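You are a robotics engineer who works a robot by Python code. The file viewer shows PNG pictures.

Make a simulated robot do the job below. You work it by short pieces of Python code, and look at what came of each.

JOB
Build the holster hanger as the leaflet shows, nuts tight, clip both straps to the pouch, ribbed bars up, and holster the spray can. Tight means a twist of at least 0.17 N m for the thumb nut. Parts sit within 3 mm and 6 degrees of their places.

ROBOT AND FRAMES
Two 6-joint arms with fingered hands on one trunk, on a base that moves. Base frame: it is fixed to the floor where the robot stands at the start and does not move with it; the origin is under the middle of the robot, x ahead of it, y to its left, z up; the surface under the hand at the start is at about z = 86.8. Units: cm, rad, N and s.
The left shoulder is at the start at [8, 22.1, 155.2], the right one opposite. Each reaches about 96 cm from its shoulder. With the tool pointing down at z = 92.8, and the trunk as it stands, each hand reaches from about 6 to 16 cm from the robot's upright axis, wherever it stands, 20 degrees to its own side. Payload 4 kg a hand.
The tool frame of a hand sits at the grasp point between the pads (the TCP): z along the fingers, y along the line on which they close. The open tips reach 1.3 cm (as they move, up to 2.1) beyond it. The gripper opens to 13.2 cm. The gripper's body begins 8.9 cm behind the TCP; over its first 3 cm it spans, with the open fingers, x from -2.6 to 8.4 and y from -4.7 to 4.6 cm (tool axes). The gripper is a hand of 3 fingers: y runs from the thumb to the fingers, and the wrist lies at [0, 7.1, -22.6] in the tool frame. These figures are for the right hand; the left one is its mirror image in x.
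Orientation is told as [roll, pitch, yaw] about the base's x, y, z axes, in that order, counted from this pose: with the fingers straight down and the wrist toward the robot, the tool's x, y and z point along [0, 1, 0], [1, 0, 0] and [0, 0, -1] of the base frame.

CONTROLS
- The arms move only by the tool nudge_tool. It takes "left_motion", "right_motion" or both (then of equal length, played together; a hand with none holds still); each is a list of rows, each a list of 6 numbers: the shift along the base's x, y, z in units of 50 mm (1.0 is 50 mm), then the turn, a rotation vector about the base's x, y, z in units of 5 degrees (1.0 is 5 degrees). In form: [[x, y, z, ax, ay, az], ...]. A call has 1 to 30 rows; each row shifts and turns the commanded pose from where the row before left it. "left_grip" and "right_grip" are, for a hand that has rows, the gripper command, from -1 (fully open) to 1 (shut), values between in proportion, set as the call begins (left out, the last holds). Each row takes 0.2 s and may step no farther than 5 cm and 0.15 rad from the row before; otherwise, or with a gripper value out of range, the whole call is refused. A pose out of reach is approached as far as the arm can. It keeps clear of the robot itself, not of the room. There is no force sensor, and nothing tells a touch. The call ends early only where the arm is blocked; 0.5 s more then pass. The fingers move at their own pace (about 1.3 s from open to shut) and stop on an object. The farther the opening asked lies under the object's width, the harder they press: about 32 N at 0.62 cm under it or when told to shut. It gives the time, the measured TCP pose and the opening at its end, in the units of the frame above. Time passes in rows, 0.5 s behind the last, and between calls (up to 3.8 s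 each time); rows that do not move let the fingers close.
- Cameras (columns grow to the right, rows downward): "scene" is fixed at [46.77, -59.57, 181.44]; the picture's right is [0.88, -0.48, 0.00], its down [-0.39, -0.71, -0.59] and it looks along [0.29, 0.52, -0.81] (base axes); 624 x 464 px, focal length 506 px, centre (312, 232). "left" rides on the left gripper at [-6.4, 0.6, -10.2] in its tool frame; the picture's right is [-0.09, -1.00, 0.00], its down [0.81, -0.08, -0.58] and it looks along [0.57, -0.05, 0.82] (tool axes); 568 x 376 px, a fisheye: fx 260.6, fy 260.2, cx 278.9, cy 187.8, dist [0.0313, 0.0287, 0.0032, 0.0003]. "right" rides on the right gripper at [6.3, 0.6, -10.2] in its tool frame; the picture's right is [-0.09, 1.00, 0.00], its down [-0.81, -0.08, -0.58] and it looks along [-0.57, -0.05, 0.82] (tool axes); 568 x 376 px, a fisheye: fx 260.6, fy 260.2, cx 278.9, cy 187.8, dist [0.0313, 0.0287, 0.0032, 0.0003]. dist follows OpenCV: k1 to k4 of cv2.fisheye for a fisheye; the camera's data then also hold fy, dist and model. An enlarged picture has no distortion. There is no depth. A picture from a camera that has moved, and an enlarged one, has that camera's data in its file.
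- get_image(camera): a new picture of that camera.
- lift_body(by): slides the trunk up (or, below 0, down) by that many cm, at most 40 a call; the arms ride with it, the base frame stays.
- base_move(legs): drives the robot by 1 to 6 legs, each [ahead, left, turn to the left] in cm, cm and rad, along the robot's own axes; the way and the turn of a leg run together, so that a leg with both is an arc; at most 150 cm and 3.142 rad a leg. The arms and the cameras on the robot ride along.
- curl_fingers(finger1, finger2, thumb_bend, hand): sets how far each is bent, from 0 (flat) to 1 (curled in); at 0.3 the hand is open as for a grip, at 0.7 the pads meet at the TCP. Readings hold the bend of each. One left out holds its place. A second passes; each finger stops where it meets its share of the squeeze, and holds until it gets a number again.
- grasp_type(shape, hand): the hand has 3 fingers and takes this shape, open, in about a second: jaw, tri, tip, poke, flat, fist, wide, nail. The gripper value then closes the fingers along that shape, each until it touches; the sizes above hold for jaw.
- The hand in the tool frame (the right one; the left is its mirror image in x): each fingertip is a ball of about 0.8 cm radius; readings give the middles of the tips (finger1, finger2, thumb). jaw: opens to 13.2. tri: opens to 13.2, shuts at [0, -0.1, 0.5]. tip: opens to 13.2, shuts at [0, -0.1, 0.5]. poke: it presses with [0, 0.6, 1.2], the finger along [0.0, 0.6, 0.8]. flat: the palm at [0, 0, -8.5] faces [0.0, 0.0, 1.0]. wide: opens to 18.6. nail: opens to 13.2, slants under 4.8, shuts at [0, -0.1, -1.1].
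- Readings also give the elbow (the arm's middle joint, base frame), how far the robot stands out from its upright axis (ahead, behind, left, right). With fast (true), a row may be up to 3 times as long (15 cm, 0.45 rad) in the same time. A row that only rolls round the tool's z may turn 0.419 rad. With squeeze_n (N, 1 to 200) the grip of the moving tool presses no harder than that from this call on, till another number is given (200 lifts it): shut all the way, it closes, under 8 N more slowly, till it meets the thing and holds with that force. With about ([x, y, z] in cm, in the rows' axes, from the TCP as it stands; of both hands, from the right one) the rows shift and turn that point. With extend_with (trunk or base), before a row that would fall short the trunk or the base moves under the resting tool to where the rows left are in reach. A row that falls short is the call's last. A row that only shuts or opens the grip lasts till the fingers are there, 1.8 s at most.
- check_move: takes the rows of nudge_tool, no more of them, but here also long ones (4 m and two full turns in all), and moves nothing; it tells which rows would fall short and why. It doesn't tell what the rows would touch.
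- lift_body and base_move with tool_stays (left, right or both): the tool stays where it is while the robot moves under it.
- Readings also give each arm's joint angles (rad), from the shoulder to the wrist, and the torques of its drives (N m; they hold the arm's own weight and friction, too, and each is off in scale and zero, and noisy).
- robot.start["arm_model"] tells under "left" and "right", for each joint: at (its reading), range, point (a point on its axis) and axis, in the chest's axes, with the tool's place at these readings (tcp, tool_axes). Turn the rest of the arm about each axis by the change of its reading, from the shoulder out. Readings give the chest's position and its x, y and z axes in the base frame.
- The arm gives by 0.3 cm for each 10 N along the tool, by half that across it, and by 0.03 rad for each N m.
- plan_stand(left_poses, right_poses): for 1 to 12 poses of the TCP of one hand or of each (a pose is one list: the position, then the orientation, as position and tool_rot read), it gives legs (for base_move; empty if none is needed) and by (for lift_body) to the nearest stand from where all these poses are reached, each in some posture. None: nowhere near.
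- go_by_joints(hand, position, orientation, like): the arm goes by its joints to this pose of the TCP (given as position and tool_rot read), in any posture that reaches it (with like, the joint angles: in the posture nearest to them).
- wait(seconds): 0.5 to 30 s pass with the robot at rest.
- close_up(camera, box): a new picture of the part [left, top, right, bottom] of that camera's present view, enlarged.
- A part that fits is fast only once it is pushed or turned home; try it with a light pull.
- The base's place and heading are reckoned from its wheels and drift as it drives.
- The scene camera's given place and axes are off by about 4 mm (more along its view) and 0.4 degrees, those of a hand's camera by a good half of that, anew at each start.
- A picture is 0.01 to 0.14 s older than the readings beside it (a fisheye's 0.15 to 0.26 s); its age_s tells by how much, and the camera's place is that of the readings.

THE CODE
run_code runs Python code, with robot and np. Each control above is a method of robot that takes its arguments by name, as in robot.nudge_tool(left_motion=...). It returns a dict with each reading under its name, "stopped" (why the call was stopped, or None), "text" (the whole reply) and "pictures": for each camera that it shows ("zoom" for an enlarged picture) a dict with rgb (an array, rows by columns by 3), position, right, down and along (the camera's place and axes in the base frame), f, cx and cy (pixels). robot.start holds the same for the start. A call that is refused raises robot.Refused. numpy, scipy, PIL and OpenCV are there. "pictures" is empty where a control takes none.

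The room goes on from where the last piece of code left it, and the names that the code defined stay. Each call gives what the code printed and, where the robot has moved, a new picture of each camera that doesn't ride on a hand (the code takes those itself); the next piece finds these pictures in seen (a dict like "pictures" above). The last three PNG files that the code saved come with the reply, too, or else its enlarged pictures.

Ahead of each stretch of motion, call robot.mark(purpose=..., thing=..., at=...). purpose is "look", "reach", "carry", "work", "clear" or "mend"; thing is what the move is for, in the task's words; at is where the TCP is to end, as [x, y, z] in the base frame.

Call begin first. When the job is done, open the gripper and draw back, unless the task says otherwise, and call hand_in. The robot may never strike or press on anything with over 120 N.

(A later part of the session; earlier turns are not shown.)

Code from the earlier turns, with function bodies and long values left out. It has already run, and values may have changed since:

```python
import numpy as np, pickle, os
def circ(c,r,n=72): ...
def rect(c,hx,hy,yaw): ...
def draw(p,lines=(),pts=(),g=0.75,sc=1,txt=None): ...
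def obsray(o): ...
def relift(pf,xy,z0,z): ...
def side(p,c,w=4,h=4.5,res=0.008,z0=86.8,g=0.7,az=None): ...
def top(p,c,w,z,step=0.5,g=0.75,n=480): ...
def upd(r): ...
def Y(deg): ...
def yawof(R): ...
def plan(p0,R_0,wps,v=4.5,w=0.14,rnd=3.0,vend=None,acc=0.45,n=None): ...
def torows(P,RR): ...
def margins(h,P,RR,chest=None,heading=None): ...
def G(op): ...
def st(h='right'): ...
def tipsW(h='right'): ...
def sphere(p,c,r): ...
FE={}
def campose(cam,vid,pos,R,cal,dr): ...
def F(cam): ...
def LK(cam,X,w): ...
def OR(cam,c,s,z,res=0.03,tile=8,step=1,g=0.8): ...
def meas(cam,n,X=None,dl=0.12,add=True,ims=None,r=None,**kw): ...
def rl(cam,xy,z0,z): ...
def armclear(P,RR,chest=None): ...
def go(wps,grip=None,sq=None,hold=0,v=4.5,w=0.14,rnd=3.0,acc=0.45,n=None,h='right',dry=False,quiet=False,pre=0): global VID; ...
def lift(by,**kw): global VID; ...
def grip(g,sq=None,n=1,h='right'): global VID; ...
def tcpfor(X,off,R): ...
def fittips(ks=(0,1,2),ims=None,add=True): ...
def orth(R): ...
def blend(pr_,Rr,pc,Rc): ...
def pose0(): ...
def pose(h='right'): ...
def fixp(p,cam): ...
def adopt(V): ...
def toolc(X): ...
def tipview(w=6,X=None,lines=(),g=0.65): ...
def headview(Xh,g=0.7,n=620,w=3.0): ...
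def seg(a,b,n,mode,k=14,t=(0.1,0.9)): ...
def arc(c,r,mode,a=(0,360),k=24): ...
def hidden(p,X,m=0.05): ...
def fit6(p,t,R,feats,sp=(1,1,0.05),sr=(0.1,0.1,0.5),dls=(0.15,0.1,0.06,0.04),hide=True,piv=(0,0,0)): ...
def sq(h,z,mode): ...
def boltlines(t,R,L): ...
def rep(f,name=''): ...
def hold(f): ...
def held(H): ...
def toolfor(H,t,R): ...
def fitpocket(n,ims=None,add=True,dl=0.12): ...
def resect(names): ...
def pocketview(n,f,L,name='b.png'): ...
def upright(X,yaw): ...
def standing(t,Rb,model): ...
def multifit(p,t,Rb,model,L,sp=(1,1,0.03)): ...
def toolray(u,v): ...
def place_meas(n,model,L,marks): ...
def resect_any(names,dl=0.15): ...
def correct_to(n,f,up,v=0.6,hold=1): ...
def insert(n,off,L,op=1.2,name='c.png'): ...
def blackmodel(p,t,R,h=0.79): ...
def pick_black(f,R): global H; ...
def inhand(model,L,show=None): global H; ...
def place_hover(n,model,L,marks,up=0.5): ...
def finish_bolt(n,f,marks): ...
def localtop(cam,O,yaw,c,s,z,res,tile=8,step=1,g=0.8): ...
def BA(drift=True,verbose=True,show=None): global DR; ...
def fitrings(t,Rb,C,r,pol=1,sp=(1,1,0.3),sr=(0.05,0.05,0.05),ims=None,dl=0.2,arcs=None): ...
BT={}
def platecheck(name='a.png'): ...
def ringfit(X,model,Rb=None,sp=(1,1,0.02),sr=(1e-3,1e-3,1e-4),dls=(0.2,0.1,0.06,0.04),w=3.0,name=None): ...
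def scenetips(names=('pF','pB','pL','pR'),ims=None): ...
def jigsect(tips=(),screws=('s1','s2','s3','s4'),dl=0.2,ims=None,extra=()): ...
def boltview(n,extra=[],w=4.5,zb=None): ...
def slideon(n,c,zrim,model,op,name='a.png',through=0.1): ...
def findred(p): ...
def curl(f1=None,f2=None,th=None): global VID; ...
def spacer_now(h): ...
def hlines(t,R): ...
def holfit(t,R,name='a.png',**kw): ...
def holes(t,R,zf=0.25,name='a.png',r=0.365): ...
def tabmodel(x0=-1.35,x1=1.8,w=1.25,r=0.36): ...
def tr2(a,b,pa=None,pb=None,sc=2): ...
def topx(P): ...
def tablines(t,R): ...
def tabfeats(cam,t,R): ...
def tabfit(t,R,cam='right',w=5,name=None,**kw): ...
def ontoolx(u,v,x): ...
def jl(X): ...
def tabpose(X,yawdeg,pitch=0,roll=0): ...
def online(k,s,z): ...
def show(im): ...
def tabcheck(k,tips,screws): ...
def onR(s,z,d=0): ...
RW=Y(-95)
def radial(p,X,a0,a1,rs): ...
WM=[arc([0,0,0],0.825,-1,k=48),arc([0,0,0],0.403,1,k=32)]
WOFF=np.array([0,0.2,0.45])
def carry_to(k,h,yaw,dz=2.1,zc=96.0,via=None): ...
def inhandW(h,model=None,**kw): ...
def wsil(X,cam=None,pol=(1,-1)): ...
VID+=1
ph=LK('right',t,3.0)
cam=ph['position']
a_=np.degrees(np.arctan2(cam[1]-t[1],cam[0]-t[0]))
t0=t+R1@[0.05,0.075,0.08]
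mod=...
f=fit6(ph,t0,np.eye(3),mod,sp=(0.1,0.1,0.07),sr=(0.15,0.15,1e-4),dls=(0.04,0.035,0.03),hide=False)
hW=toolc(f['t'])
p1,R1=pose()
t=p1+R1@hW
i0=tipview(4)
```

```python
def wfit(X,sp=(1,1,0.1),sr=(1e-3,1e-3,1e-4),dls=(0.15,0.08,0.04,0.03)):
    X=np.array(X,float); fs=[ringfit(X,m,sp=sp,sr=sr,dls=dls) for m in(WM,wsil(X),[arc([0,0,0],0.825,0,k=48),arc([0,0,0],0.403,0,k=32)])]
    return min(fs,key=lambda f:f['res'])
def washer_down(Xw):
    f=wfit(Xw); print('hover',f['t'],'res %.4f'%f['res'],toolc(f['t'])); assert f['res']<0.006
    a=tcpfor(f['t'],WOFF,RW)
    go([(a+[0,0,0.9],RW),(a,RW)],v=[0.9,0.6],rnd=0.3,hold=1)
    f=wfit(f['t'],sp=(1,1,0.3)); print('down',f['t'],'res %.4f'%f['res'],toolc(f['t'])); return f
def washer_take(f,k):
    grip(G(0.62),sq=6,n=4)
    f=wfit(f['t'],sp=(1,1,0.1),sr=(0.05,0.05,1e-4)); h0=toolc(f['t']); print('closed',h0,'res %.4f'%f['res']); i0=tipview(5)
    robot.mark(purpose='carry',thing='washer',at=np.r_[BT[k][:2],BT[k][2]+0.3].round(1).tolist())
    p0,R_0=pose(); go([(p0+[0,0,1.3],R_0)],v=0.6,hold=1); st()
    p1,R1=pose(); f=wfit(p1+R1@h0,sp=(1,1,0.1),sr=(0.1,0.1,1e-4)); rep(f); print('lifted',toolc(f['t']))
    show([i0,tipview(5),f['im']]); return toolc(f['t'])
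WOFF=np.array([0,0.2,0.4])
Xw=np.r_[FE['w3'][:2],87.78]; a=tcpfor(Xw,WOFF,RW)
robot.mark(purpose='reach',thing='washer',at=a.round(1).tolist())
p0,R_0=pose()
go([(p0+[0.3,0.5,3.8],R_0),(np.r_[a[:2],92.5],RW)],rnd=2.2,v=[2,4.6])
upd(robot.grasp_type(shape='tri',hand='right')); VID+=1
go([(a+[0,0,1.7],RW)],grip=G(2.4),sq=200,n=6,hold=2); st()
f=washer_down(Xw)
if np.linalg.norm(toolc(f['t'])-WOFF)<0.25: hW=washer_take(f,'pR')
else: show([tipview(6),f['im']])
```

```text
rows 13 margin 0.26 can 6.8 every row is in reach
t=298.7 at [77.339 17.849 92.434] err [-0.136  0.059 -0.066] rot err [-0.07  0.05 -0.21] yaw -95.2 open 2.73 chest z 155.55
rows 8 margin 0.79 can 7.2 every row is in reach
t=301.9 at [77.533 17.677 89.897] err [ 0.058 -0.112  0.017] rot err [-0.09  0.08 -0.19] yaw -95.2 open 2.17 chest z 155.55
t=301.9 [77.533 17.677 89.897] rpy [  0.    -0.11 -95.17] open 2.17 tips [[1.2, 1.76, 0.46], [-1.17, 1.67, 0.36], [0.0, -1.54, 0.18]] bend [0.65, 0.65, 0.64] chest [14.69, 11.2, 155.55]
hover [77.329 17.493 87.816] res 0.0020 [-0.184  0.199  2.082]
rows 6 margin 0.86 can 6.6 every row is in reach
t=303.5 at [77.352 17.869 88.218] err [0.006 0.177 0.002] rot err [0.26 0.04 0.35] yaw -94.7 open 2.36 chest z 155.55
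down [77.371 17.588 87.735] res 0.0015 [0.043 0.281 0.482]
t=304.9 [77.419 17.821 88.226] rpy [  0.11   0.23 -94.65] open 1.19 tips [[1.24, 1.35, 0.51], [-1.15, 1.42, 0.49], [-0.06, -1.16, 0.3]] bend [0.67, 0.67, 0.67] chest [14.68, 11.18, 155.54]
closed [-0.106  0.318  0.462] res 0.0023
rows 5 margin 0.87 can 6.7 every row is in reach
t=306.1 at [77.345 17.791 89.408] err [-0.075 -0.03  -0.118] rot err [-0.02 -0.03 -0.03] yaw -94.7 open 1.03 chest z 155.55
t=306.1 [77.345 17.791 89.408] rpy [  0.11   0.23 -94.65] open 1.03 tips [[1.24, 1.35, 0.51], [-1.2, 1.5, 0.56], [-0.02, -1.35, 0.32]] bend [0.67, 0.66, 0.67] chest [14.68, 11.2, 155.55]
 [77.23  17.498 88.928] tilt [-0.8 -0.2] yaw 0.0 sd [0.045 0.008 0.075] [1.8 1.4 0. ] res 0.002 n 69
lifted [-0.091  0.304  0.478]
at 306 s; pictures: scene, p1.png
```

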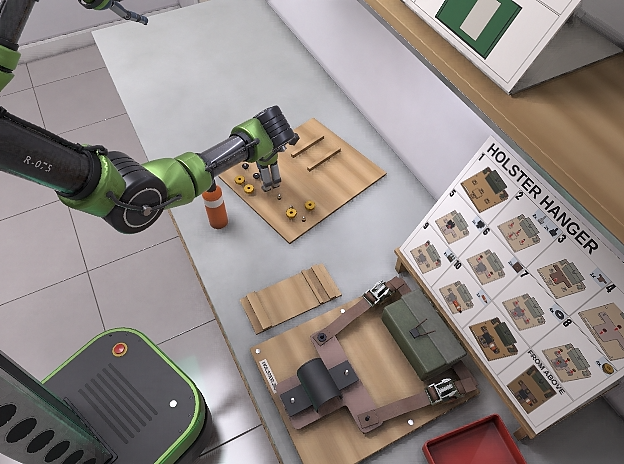

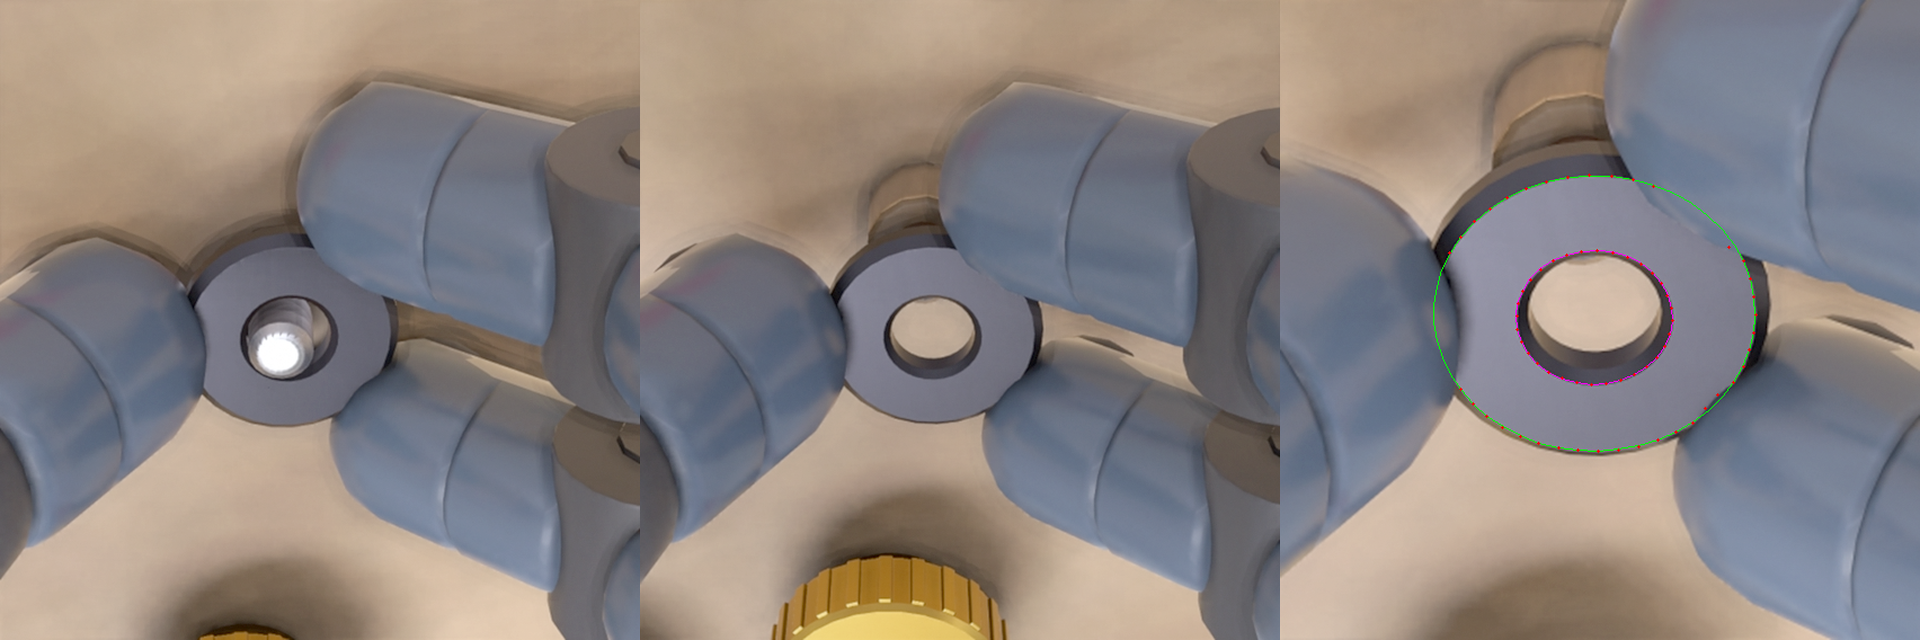

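```python
i0=tipview(5,X=pose()[0]+pose()[1]@hW)
upd(robot.wait(seconds=3.0)); VID+=1; st()
p1,R1=pose(); f=wfit(p1+R1@hW,sp=(1,1,0.1),sr=(0.1,0.1,1e-4)); rep(f); print(toolc(f['t']))
show([i0,tipview(5,X=pose()[0]+pose()[1]@hW)])
```

```text
t=309.1 [77.312 17.792 89.42 ] rpy [  0.11   0.23 -94.65] open 1.08 tips [[1.24, 1.35, 0.51], [-1.2, 1.5, 0.56], [-0.02, -1.35, 0.32]] bend [0.67, 0.66, 0.67] chest [14.69, 11.2, 155.55]
 [77.178 17.488 88.938] tilt [1.9 0.1] yaw 0.0 sd [0.045 0.008 0.075] [1.7 1.4 0. ] res 0.002 n 68
[-0.109  0.316  0.48 ]
at 309 s; pictures: scene, p2.png
```

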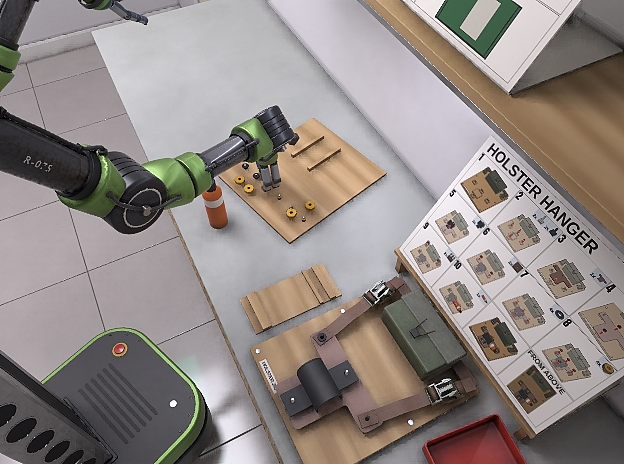

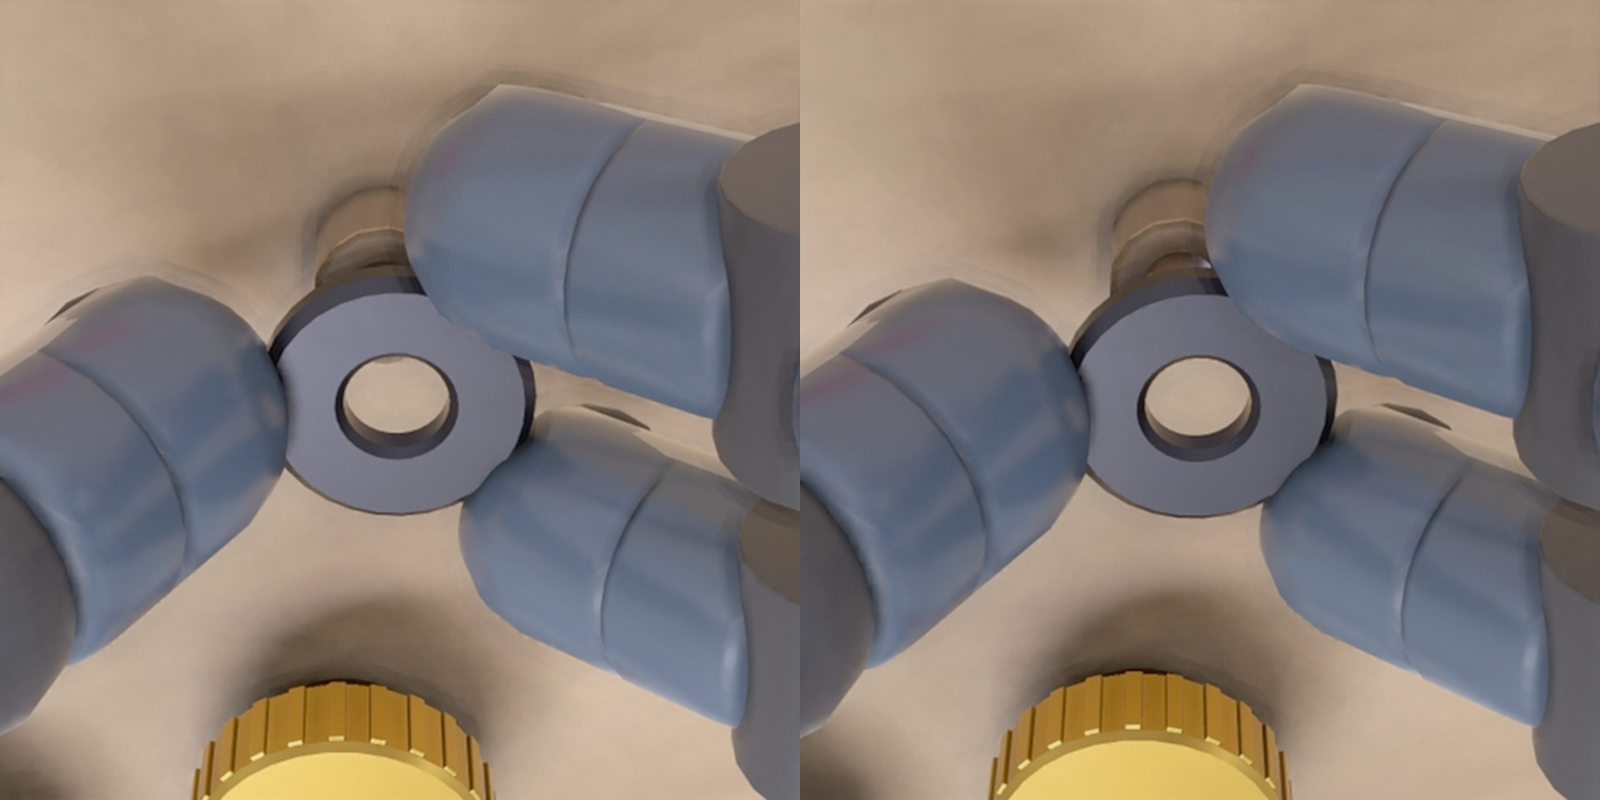

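```python
hW=toolc(f['t'])
def carry_to(k,h,yaw,dz=2.1,zc=94.0,via=None,vv=3.6):
    Rk=Y(yaw); a=tcpfor(BT[k]+[0,0,dz],h,Rk); p0,R_0=pose(); nxt=a if via is None else via[0]; d=nxt-p0; d[2]=0; u=d/np.linalg.norm(d)
    d=a-(p0 if via is None else via[0]); d[2]=0; u2=d/np.linalg.norm(d)
    wp=[(np.r_[(p0+u*5)[:2],min(zc,93)],R_0)]+([via] if via else [])+[(np.r_[(a-u2*0.8)[:2],max(zc,a[2]+1.3)],Rk),(a+[0,0,0.6],Rk),(a,Rk)]
    n=len(wp)
    go(wp,v=[2.5]+[vv]*(n-3)+[1.2,0.6],rnd=[3]+[6]*(n-4)+[1.5,0.3],hold=1,acc=0.35)
def tipfit(k,r=0.199):
    p=LK('right',BT[k],2.0); best=None
    for pol in(-1,1):
        g=fit6(p,BT[k],np.eye(3),[arc([0,0,0],r,pol,k=40)],sp=(1,1,1e-3),sr=(1e-4,1e-4,1e-4),dls=(0.1,0.05,0.03),hide=True)
        if best is None or g['res']<best['res']: best=g
    best['im']=draw(p,[circ(best['t'],r)],[best['E']],g=0.6); return best
def washer_hover(k):
    global hW
    jigsect(tips=[n for n in BT if n!=k])
    p1,R1=pose(); f=wfit(p1+R1@hW,sp=(1,1,0.05),sr=(0.1,0.1,1e-4)); rep(f); print(toolc(f['t']),'off',f['t']-BT[k]); hW=toolc(f['t'])
    show([draw(LK('right',f['t'],4.5),[circ(f['t'],0.825),circ(f['t'],0.403),circ(BT[k],0.199)],g=0.6),f['im']]); return f
carry_to('pR',hW,-115,via=(np.array([73,-22,94.]),Y(-105))); st()
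f=washer_hover('pR')
```

```text
rows 23 margin 0.25 can 6.8 every row is in reach
t=313.9 at [ 68.097 -41.611  92.672] err [ 0.082 -0.032  0.031] rot err [-0.12  0.2  -0.13] yaw -115.1 open 1.13 chest z 155.63
t=313.9 [ 68.097 -41.611  92.672] rpy [  -0.11   -0.23 -115.11] open 1.13 tips [[1.21, 1.26, 0.33], [-1.2, 1.5, 0.56], [-0.02, -1.35, 0.32]] bend [0.68, 0.66, 0.67] chest [14.67, 10.91, 155.63]
   pF [ 0.017 -0.031] res 0.002
   pL [-0.003  0.054] res 0.002
   s1 [-0.031 -0.006] res 0.009
   s2 [-0.051  0.034] res 0.012
jigsect [-0.094  0.086 -0.062] [-0.12  0.07 -0.11] res [0.019 0.031 0.011]
 [ 67.761 -41.743  92.129] tilt [-2.8 -1.4] yaw 0.0 sd [0.026 0.014 0.046] [2.  1.4 0. ] res 0.002 n 64
[-0.124  0.298  0.483] off [-0.022  0.076  2.068]
at 314 s; pictures: scene, p3.png
```

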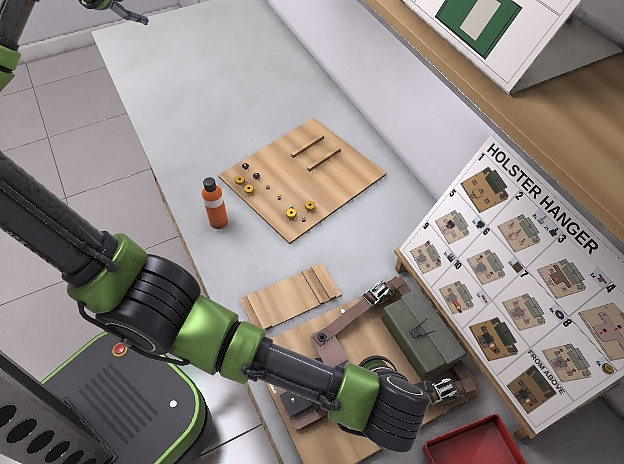

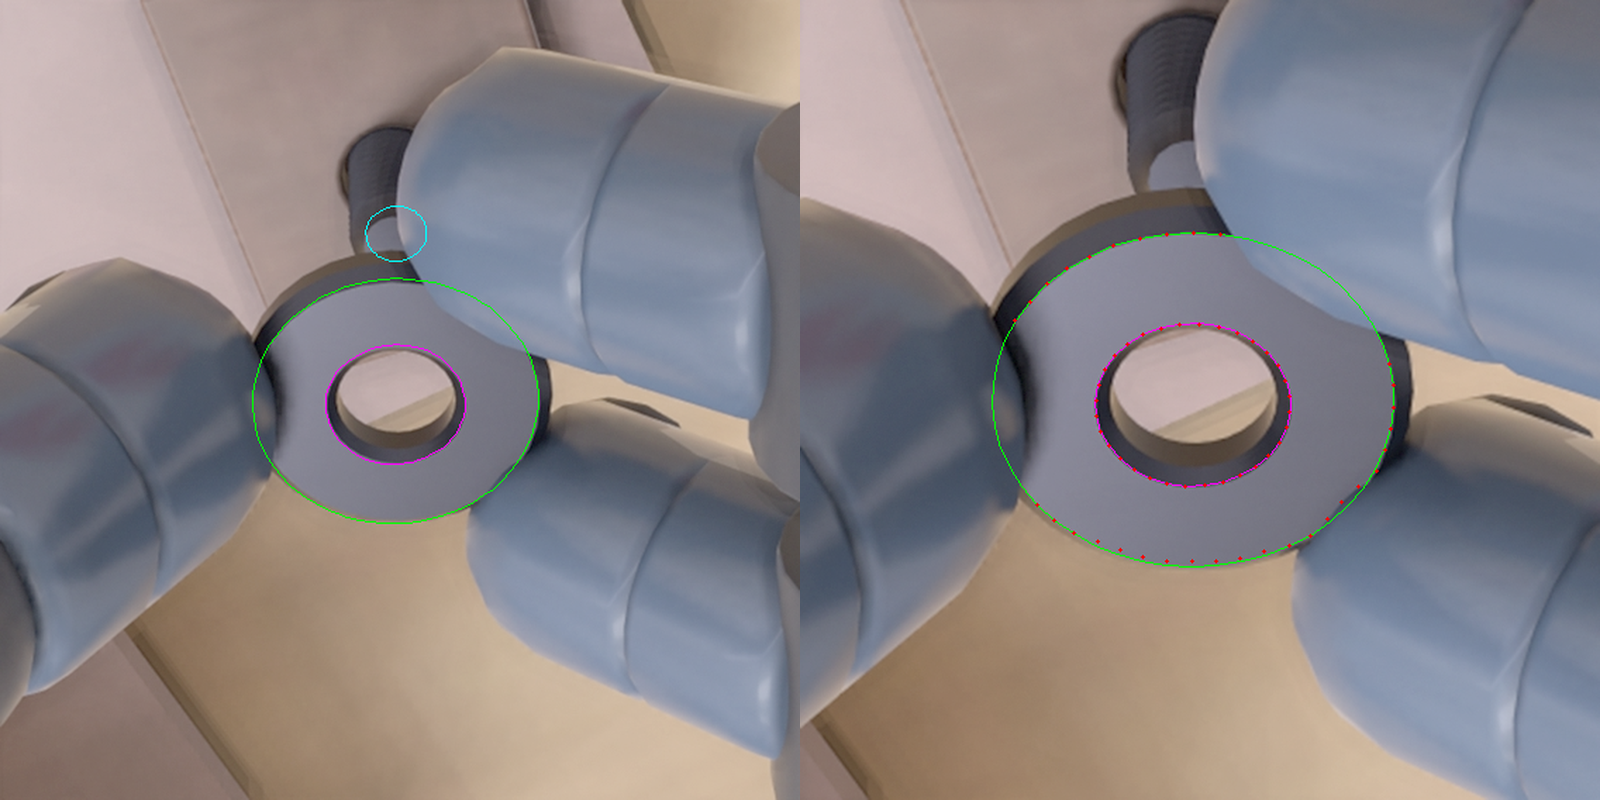

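```python
def washer_look(k):
    global hW
    jigsect(tips=[n for n in BT if n!=k])
    p1,R1=pose(); f=wfit(p1+R1@hW,sp=(1,1,0.03),sr=(0.1,0.1,1e-4)); hW=toolc(f['t']); t=f['t']; print(hW,'res %.4f'%f['res'],'off',t-BT[k])
    show(draw(LK('right',t,2.6),[circ(t,0.825),circ(t,0.403),circ(t-[0,0,0.2],0.345),circ(BT[k],0.199)],g=0.55,sc=1.4)); return f
go([(pose()[0]+[-0.02,-0.06,-1.62],pose()[1])],v=0.6,hold=1)
f=washer_look('pR')
```

```text
rows 6 margin 0.31 can 38.1 every row is in reach
t=316.0 at [ 68.036 -41.571  91.124] err [0.053 0.014 0.135] rot err [ 0.13 -0.01  0.1 ] yaw -115.1 open 1.13 chest z 155.63
   pF [0.036 0.037] res 0.005
   pL [-0.069 -0.023] res 0.009
   s1 [0.007 0.005] res 0.010
   s2 [0.032 0.028] res 0.004
jigsect [ 0.013 -0.045  0.02 ] [-0.03  0.09  0.01] res [0.013 0.092 0.019]
[-0.126  0.298  0.484] res 0.0023 off [ 0.023 -0.014  0.602]
at 316 s; pictures: scene, p4.png
```

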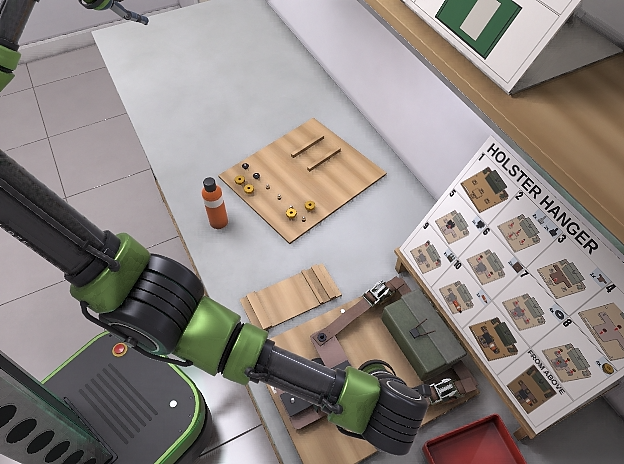

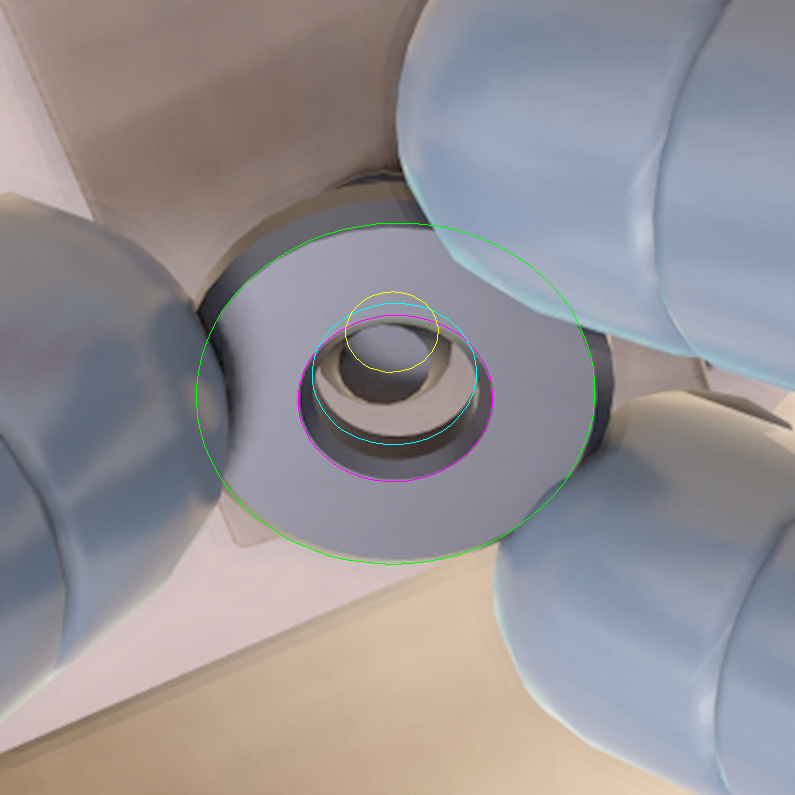

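```python
a=pose()[0]+[-0.05,0.05,-0.1]
go([(a,pose()[1]),(a+[0,0,-0.5],pose()[1])],v=[0.15,0.3],rnd=0.03,hold=1)
f=washer_look('pR')
```

```text
rows 6 margin 0.35 can 38.6 every row is in reach
t=317.3 at [ 67.945 -41.436  90.497] err [-0.053  0.13  -0.048] rot err [-0.01 -0.09  0.01] yaw -115.1 open 1.09 chest z 155.63
   pF [-0.058  0.071] res 0.002
   pB [ 0.031 -0.069] res 0.004
   pL [-0.044 -0.057] res 0.006
   s1 [-0.049 -0.004] res 0.009
   s2 [ 0.054 -0.027] res 0.008
jigsect [0.009 0.019 0.013] [ 0.02 -0.11  0.01] res [0.081 0.018 0.066 0.013 0.02 ]
[-0.127  0.297  0.485] res 0.0023 off [-0.071  0.186 -0.035]
at 317 s; pictures: scene, p5.png
```

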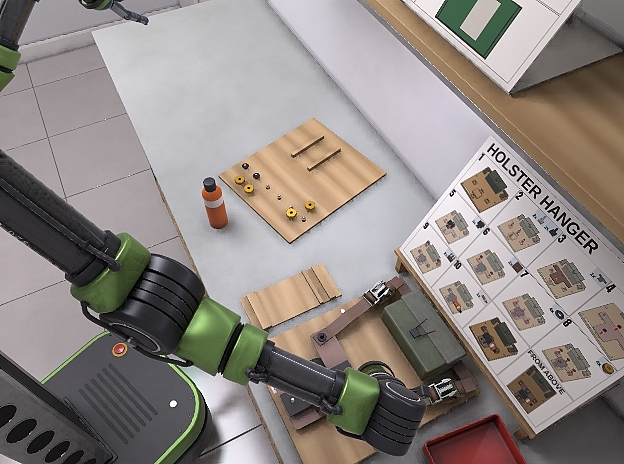

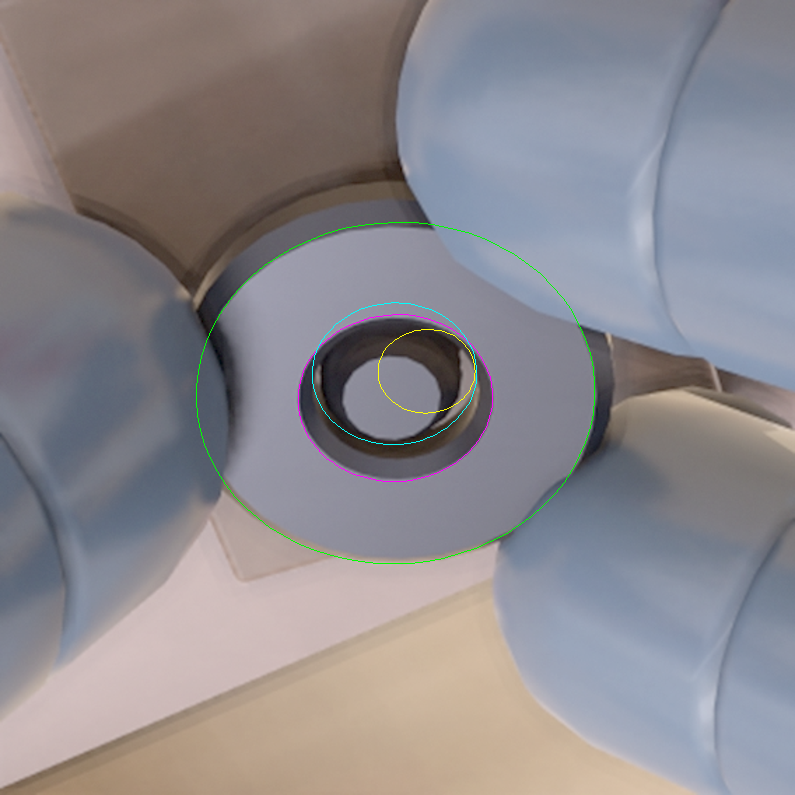

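```python
def washer_release(k,dz=-0.18):
    if dz: go([(pose()[0]+[0,0,dz],pose()[1])],v=0.3)
    robot.mark(purpose='clear',thing='washer',at=(pose()[0]+[0,0,4]).round(1).tolist())
    grip(G(2.4),sq=200); return tipview(5,X=BT[k]-[0,0,0.5])
def to_washer(n,via=None,up=3.6):
    Xw=np.r_[FE[n][:2],87.78]; a=tcpfor(Xw,WOFF,RW)
    robot.mark(purpose='reach',thing='washer',at=a.round(1).tolist())
    p0,R_0=pose(); wp=[(p0+[0,0,up],R_0)]+([via] if via else [])+[(np.r_[a[0],a[1]-1,92.6],RW),(a+[0,0,1.7],RW)]
    go(wp,rnd=[1.8]+[6]*(len(wp)-3)+[2],v=[2]+[4.6]*(len(wp)-2)+[1.2],hold=1); return Xw
im=washer_release('pR'); show(im)
f=wfit(np.r_[BT['pR'][:2],89.18],sp=(0.1,0.1,0.2),sr=(0.05,0.05,1e-4)); rep(f)
```

```text
rows 2 margin 0.37 can 38.6 every row is in reach
t=318.4 at [ 67.896 -41.591  90.187] err [-0.059 -0.174 -0.143] rot err [-0.01  0.12  0.01] yaw -115.1 open 1.01 chest z 155.62
t=319.6 [ 67.993 -41.628  90.207] rpy [  -0.23   -0.23 -115.11] open 2.59 tips [[1.18, 2.04, 0.48], [-1.2, 2.21, 0.52], [0.02, -2.06, 0.35]] bend [0.63, 0.61, 0.63] chest [14.67, 10.89, 155.62]
 [ 67.773 -41.848  89.136] tilt [-0.  -0.1] yaw 0.0 sd [0.038 0.021 0.074] [1.4 1.6 0. ] res 0.001 n 80
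at 320 s; pictures: scene, p6.png
```

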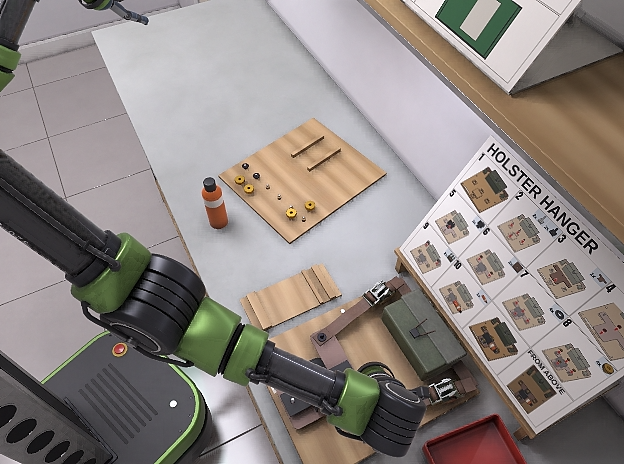

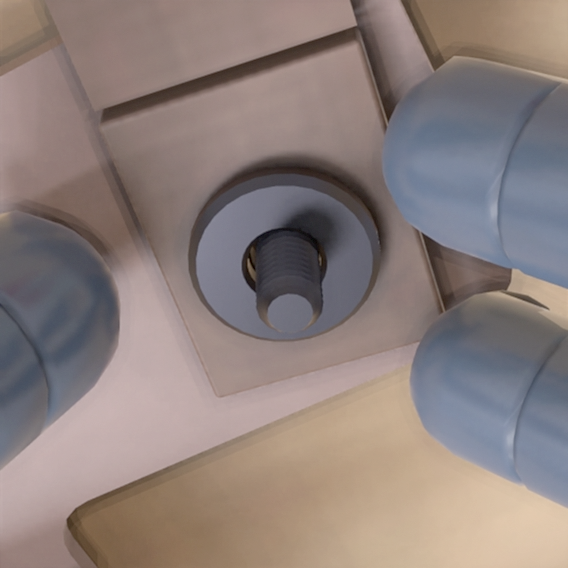

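```python
Xw=to_washer('w2',via=(np.array([73.5,-24,94.]),Y(-105)))
f=washer_down(Xw)
if np.linalg.norm(toolc(f['t'])-WOFF)<0.25: hW=washer_take(f,'pB')
else: show([tipview(6),f['im']])
```

```text
rows 21 margin 0.26 can 6.3 every row is in reach
t=324.7 at [76.524 22.421 90.028] err [-0.002  0.229  0.148] rot err [ 0.13 -0.51 -0.05] yaw -95.0 open 2.5 chest z 155.54
hover [76.434 21.91  87.76 ] res 0.0016 [-0.064  0.523  2.266]
rows 6 margin 0.81 can 6.8 every row is in reach
t=326.0 at [76.485 21.967 88.248] err [ 0.034 -0.143  0.089] rot err [-0.1   0.32 -0.07] yaw -95.1 open 2.52 chest z 155.54
down [76.446 21.958 87.77 ] res 0.0012 [-0.035  0.011  0.479]
t=327.1 [76.516 21.979 88.204] rpy [ -0.29  -0.06 -95.  ] open 1.2 tips [[1.24, 1.23, 0.47], [-1.19, 1.28, 0.44], [0.01, -1.29, 0.37]] bend [0.68, 0.68, 0.66] chest [14.66, 11.05, 155.53]
closed [-0.05   0.073  0.438] res 0.0016
rows 5 margin 0.81 can 6.9 every row is in reach
t=328.5 at [76.473 21.918 89.341] err [-0.042 -0.061 -0.163] rot err [-0.07 -0.06 -0.07] yaw -95.1 open 1.13 chest z 155.54
t=328.5 [76.473 21.918 89.341] rpy [ -0.29  -0.17 -95.11] open 1.13 tips [[1.26, 1.08, 0.5], [-1.19, 1.28, 0.44], [0.01, -1.29, 0.37]] bend [0.68, 0.68, 0.66] chest [14.69, 11.06, 155.54]
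 [76.36  21.786 88.911] tilt [1.7 0.4] yaw 0.0 sd [0.047 0.009 0.077] [2.  1.6 0. ] res 0.001 n 65
lifted [-0.099  0.141  0.431]
at 329 s; pictures: scene, p7.png
```

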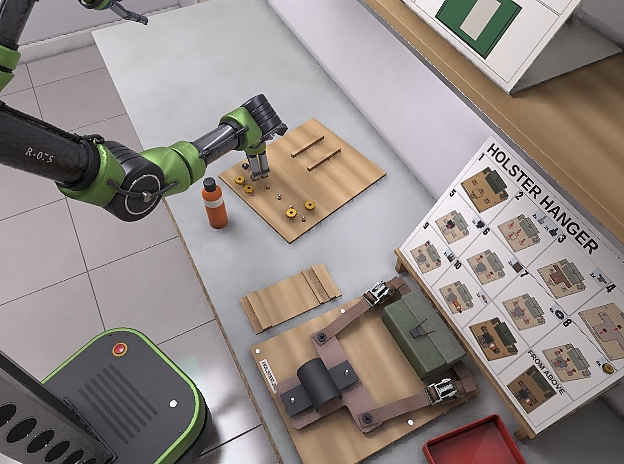

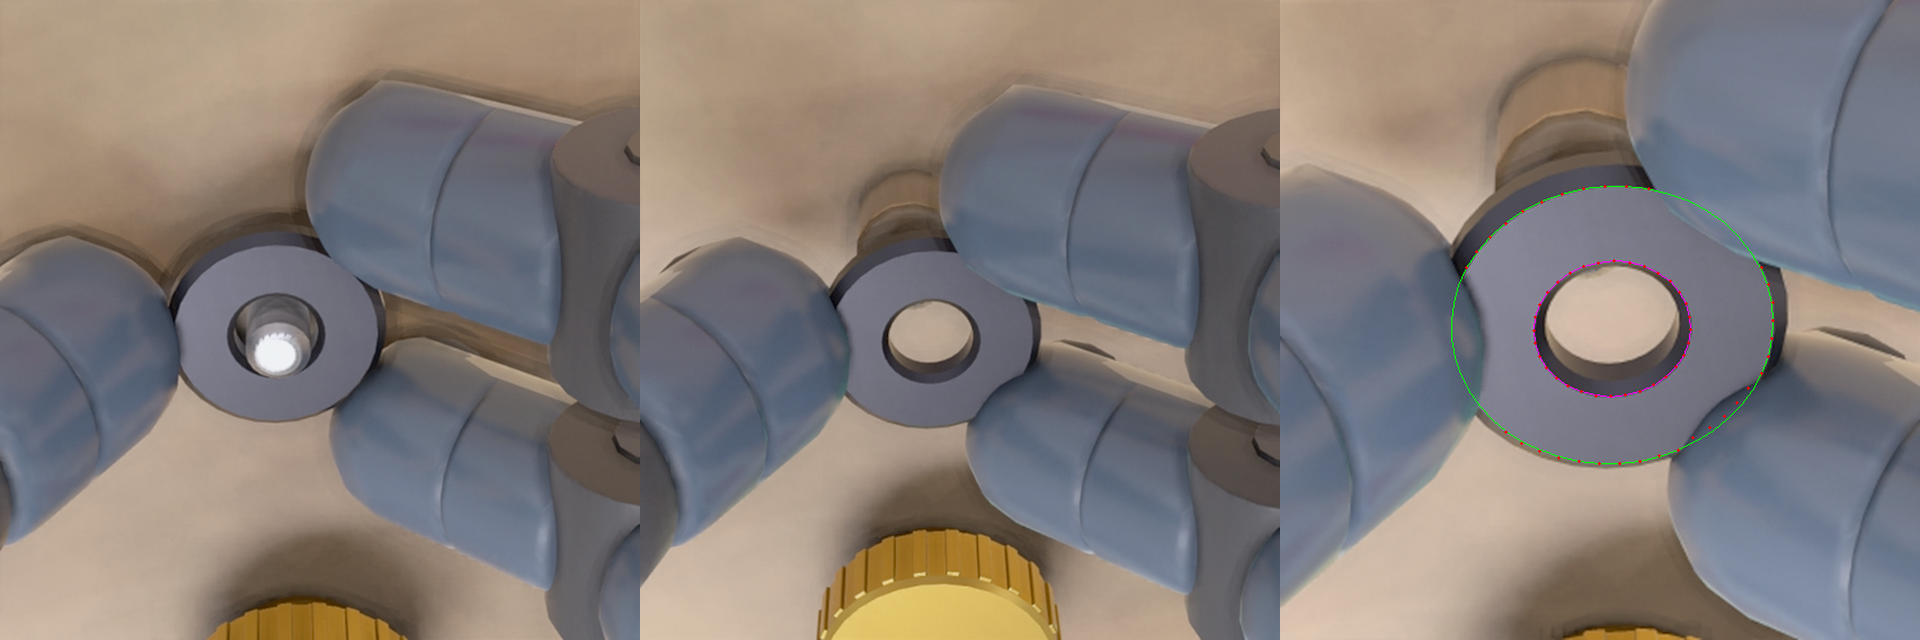

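```python
carry_to('pB',hW,-93,dz=1.3,zc=94.3,via=(np.array([72,-18,94.3]),Y(-95))); st()
f=washer_hover('pB')
```

```text
rows 22 margin 0.09 can 6.0 every row is in reach
t=334.1 at [ 68.759 -32.929  92.65 ] err [-0.099  0.014  0.101] rot err [-0.13  0.16  0.  ] yaw -93.0 open 1.13 chest z 155.5
t=334.1 [ 68.759 -32.929  92.65 ] rpy [ -0.11  -0.17 -92.99] open 1.13 tips [[1.26, 1.08, 0.5], [-1.19, 1.28, 0.44], [0.01, -1.29, 0.37]] bend [0.68, 0.68, 0.66] chest [14.67, 10.92, 155.5]
   pF [0.047 0.047] res 0.010
   pL [-0.009  0.052] res 0.005
   pR [0.035 0.012] res 0.010
   s1 [ 0.034 -0.014] res 0.009
   s2 [-0.017  0.002] res 0.013
   s3 [-0.021 -0.042] res 0.008
   s4 [-0.005 -0.01 ] res 0.011
jigsect [-0.001 -0.017 -0.05 ] [ 0.03 -0.02  0.18] res [0.02  0.007 0.013]
 [ 68.653 -33.091  92.171] tilt [2.6 2.1] yaw 0.0 sd [0.029 0.007 0.047] [2.3 1.5 0. ] res 0.002 n 64
[-0.097  0.149  0.429] off [-0.099 -0.012  1.353]
at 334 s; pictures: scene, p8.png
```

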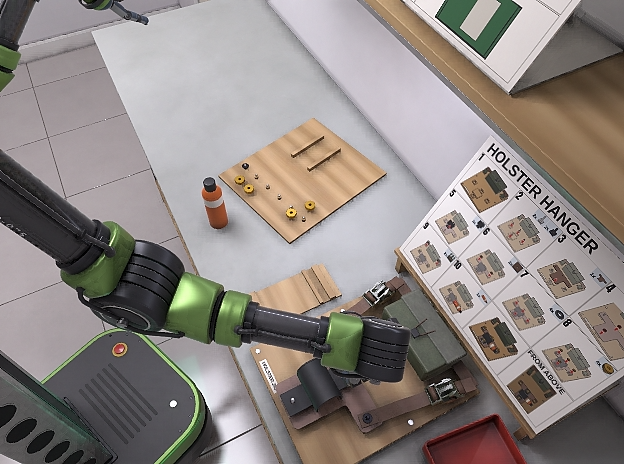

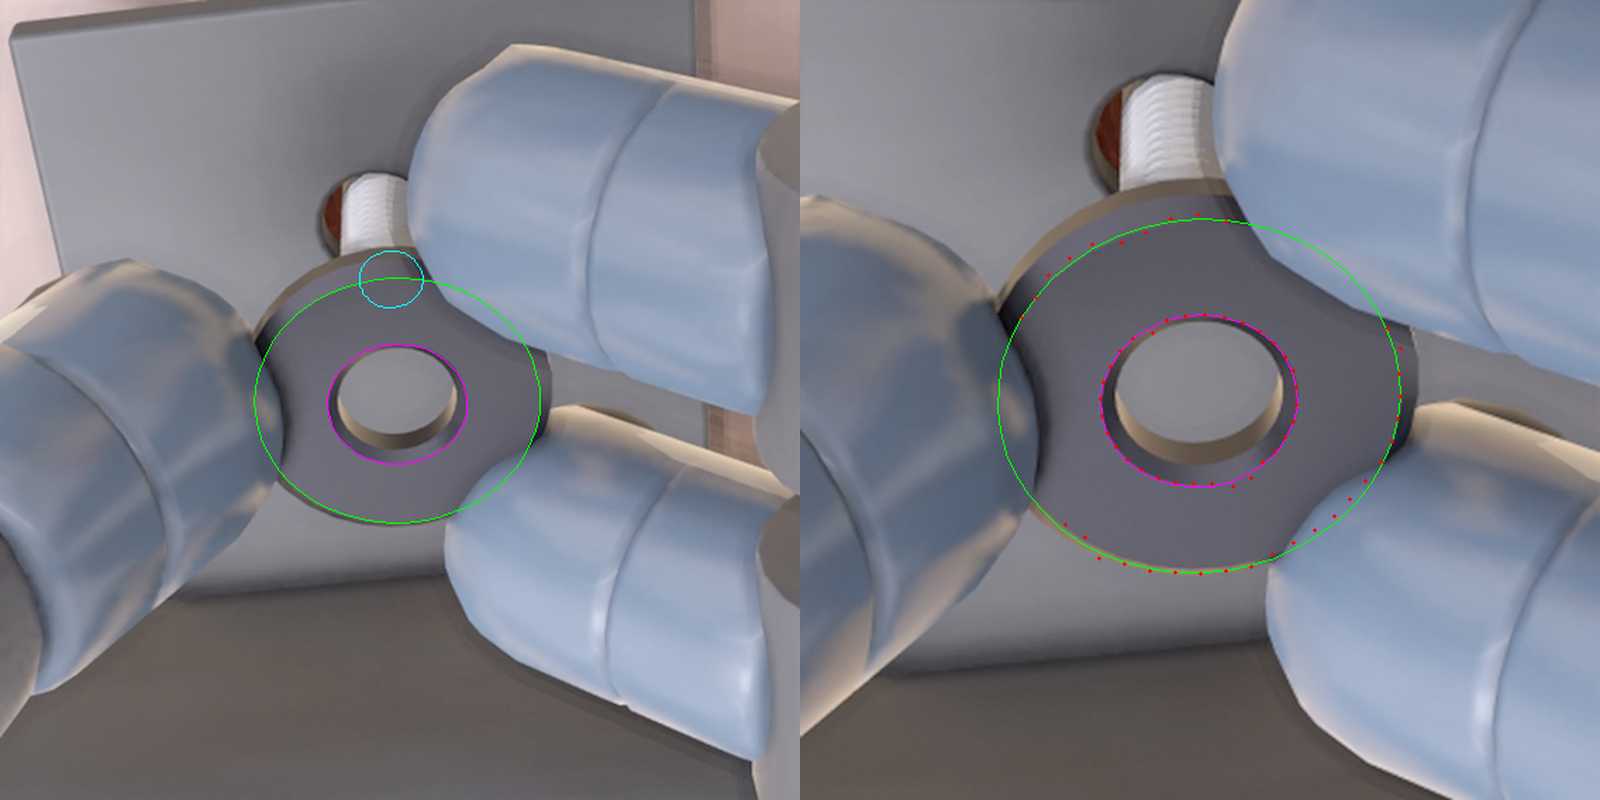

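```python
go([(pose()[0]+[0.08,0.02,-0.92],pose()[1])],v=0.5,hold=1)
f=washer_look('pB')
```

```text
rows 5 margin 0.12 can 33.8 every row is in reach
t=335.2 at [ 68.967 -32.813  91.684] err [0.129 0.112 0.005] rot err [ 0.05  0.11 -0.19] yaw -93.0 open 1.13 chest z 155.5
   pF [-0.013 -0.003] res 0.004
   pL [0.034 0.056] res 0.001
   pR [-0.02  -0.009] res 0.001
   s1 [-0.011 -0.023] res 0.005
   s2 [-0.004 -0.033] res 0.009
   s3 [0.004 0.024] res 0.007
   s4 [ 0.031 -0.   ] res 0.010
jigsect [-0.022 -0.089  0.051] [ 0.06 -0.06 -0.25] res [0.004 0.066 0.019 0.025 0.011 0.017]
[-0.095  0.149  0.43 ] res 0.0026 off [0.089 0.033 0.488]
at 335 s; pictures: scene, p9.png
```

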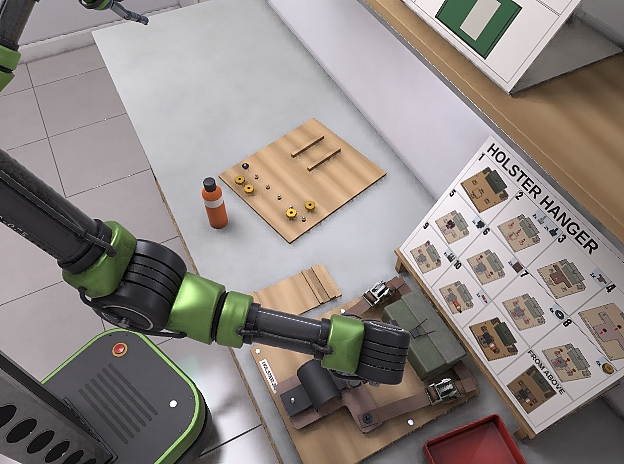

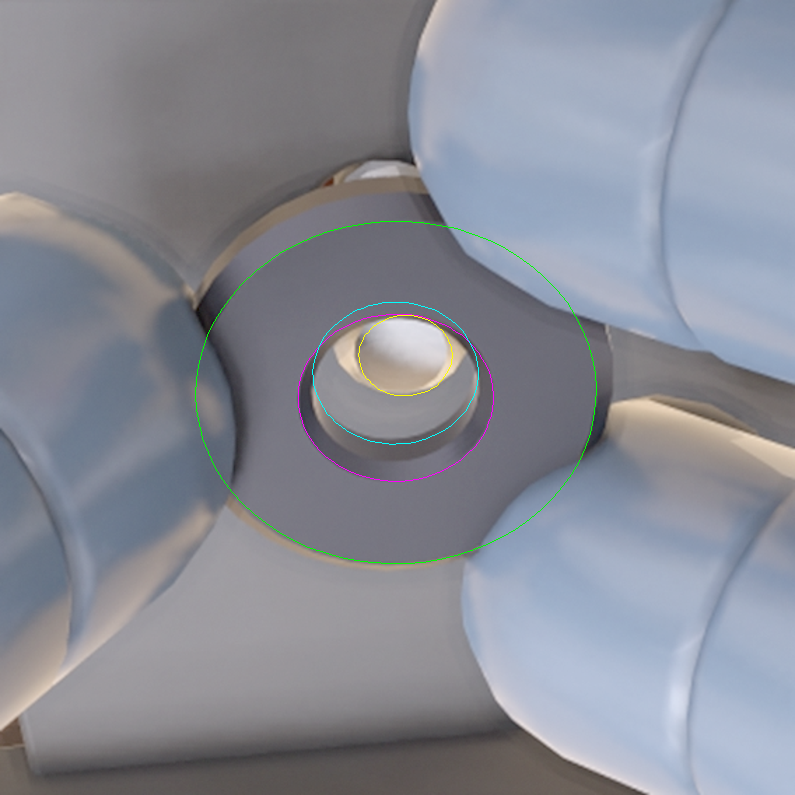

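```python
def through(k,f):
    """is the bolt's tip seen inside the washer's hole, at or above its top?"""
    t=f['t']; X=t+[0,0,max(BT[k][2]-t[2],0)]; p=LK('right',t,2.6); best=None
    for pol in(-1,1):
        g=fit6(p,X,np.eye(3),[arc([0,0,0],0.199,pol,k=40)],sp=(1,1,1e-3),sr=(1e-4,1e-4,1e-4),dls=(0.1,0.05,0.03),hide=False)
        if best is None or g['res']<best['res']: best=g
    print('tip vs hole',best['t']-t,'res %.4f'%best['res']); return best['res']<0.005 and np.linalg.norm((best['t']-t)[:2])<0.17 and f['res']<0.006
h_=hW.copy()
go([(pose()[0]+[-0.03,-0.03,-0.75],pose()[1])],v=0.3,hold=1)
f=washer_look('pB')
if np.linalg.norm(hW-h_)<0.1 and through('pB',f):
    show(washer_release('pB',dz=0)); f=wfit(np.r_[BT['pB'][:2],89.82],sp=(0.1,0.1,0.2),sr=(0.05,0.05,1e-4)); rep(f)
```

```text
rows 6 margin 0.15 can 33.9 every row is in reach
t=337.0 at [ 68.939 -32.908  90.973] err [ 0.024  0.024 -0.012] rot err [-0.11  0.05  0.27] yaw -93.0 open 0.71 chest z 155.5
   pF [ 0.031 -0.016] res 0.011
   pL [0.001 0.036] res 0.001
   pR [-0.026  0.007] res 0.001
   s1 [-0.008  0.034] res 0.011
   s2 [-0.035  0.013] res 0.012
   s3 [0.028 0.043] res 0.014
   s4 [-0.013 -0.015] res 0.009
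jigsect [-0.023  0.031 -0.071] [-0.   -0.   -0.02] res [0.003 0.005]
[-0.123  0.174  0.429] res 0.0023 off [ 0.031  0.033 -0.344]
tip vs hole [ 0.027 -0.04   0.344] res 0.0007
t=338.7 [ 68.793 -32.904  90.858] rpy [ -0.23  -0.06 -92.99] open 2.0 tips [[1.18, 1.12, 0.17], [-1.13, 1.3, 0.37], [0.02, -1.14, 0.06]] bend [0.7, 0.68, 0.65] chest [14.67, 10.91, 155.49]
 [ 68.765 -33.093  89.955] tilt [-0.5  1.7] yaw -0.0 sd [0.066 0.019 0.116] [2.6 1.7 0. ] res 0.004 n 46
at 339 s; pictures: scene, p10.png, p11.png
```

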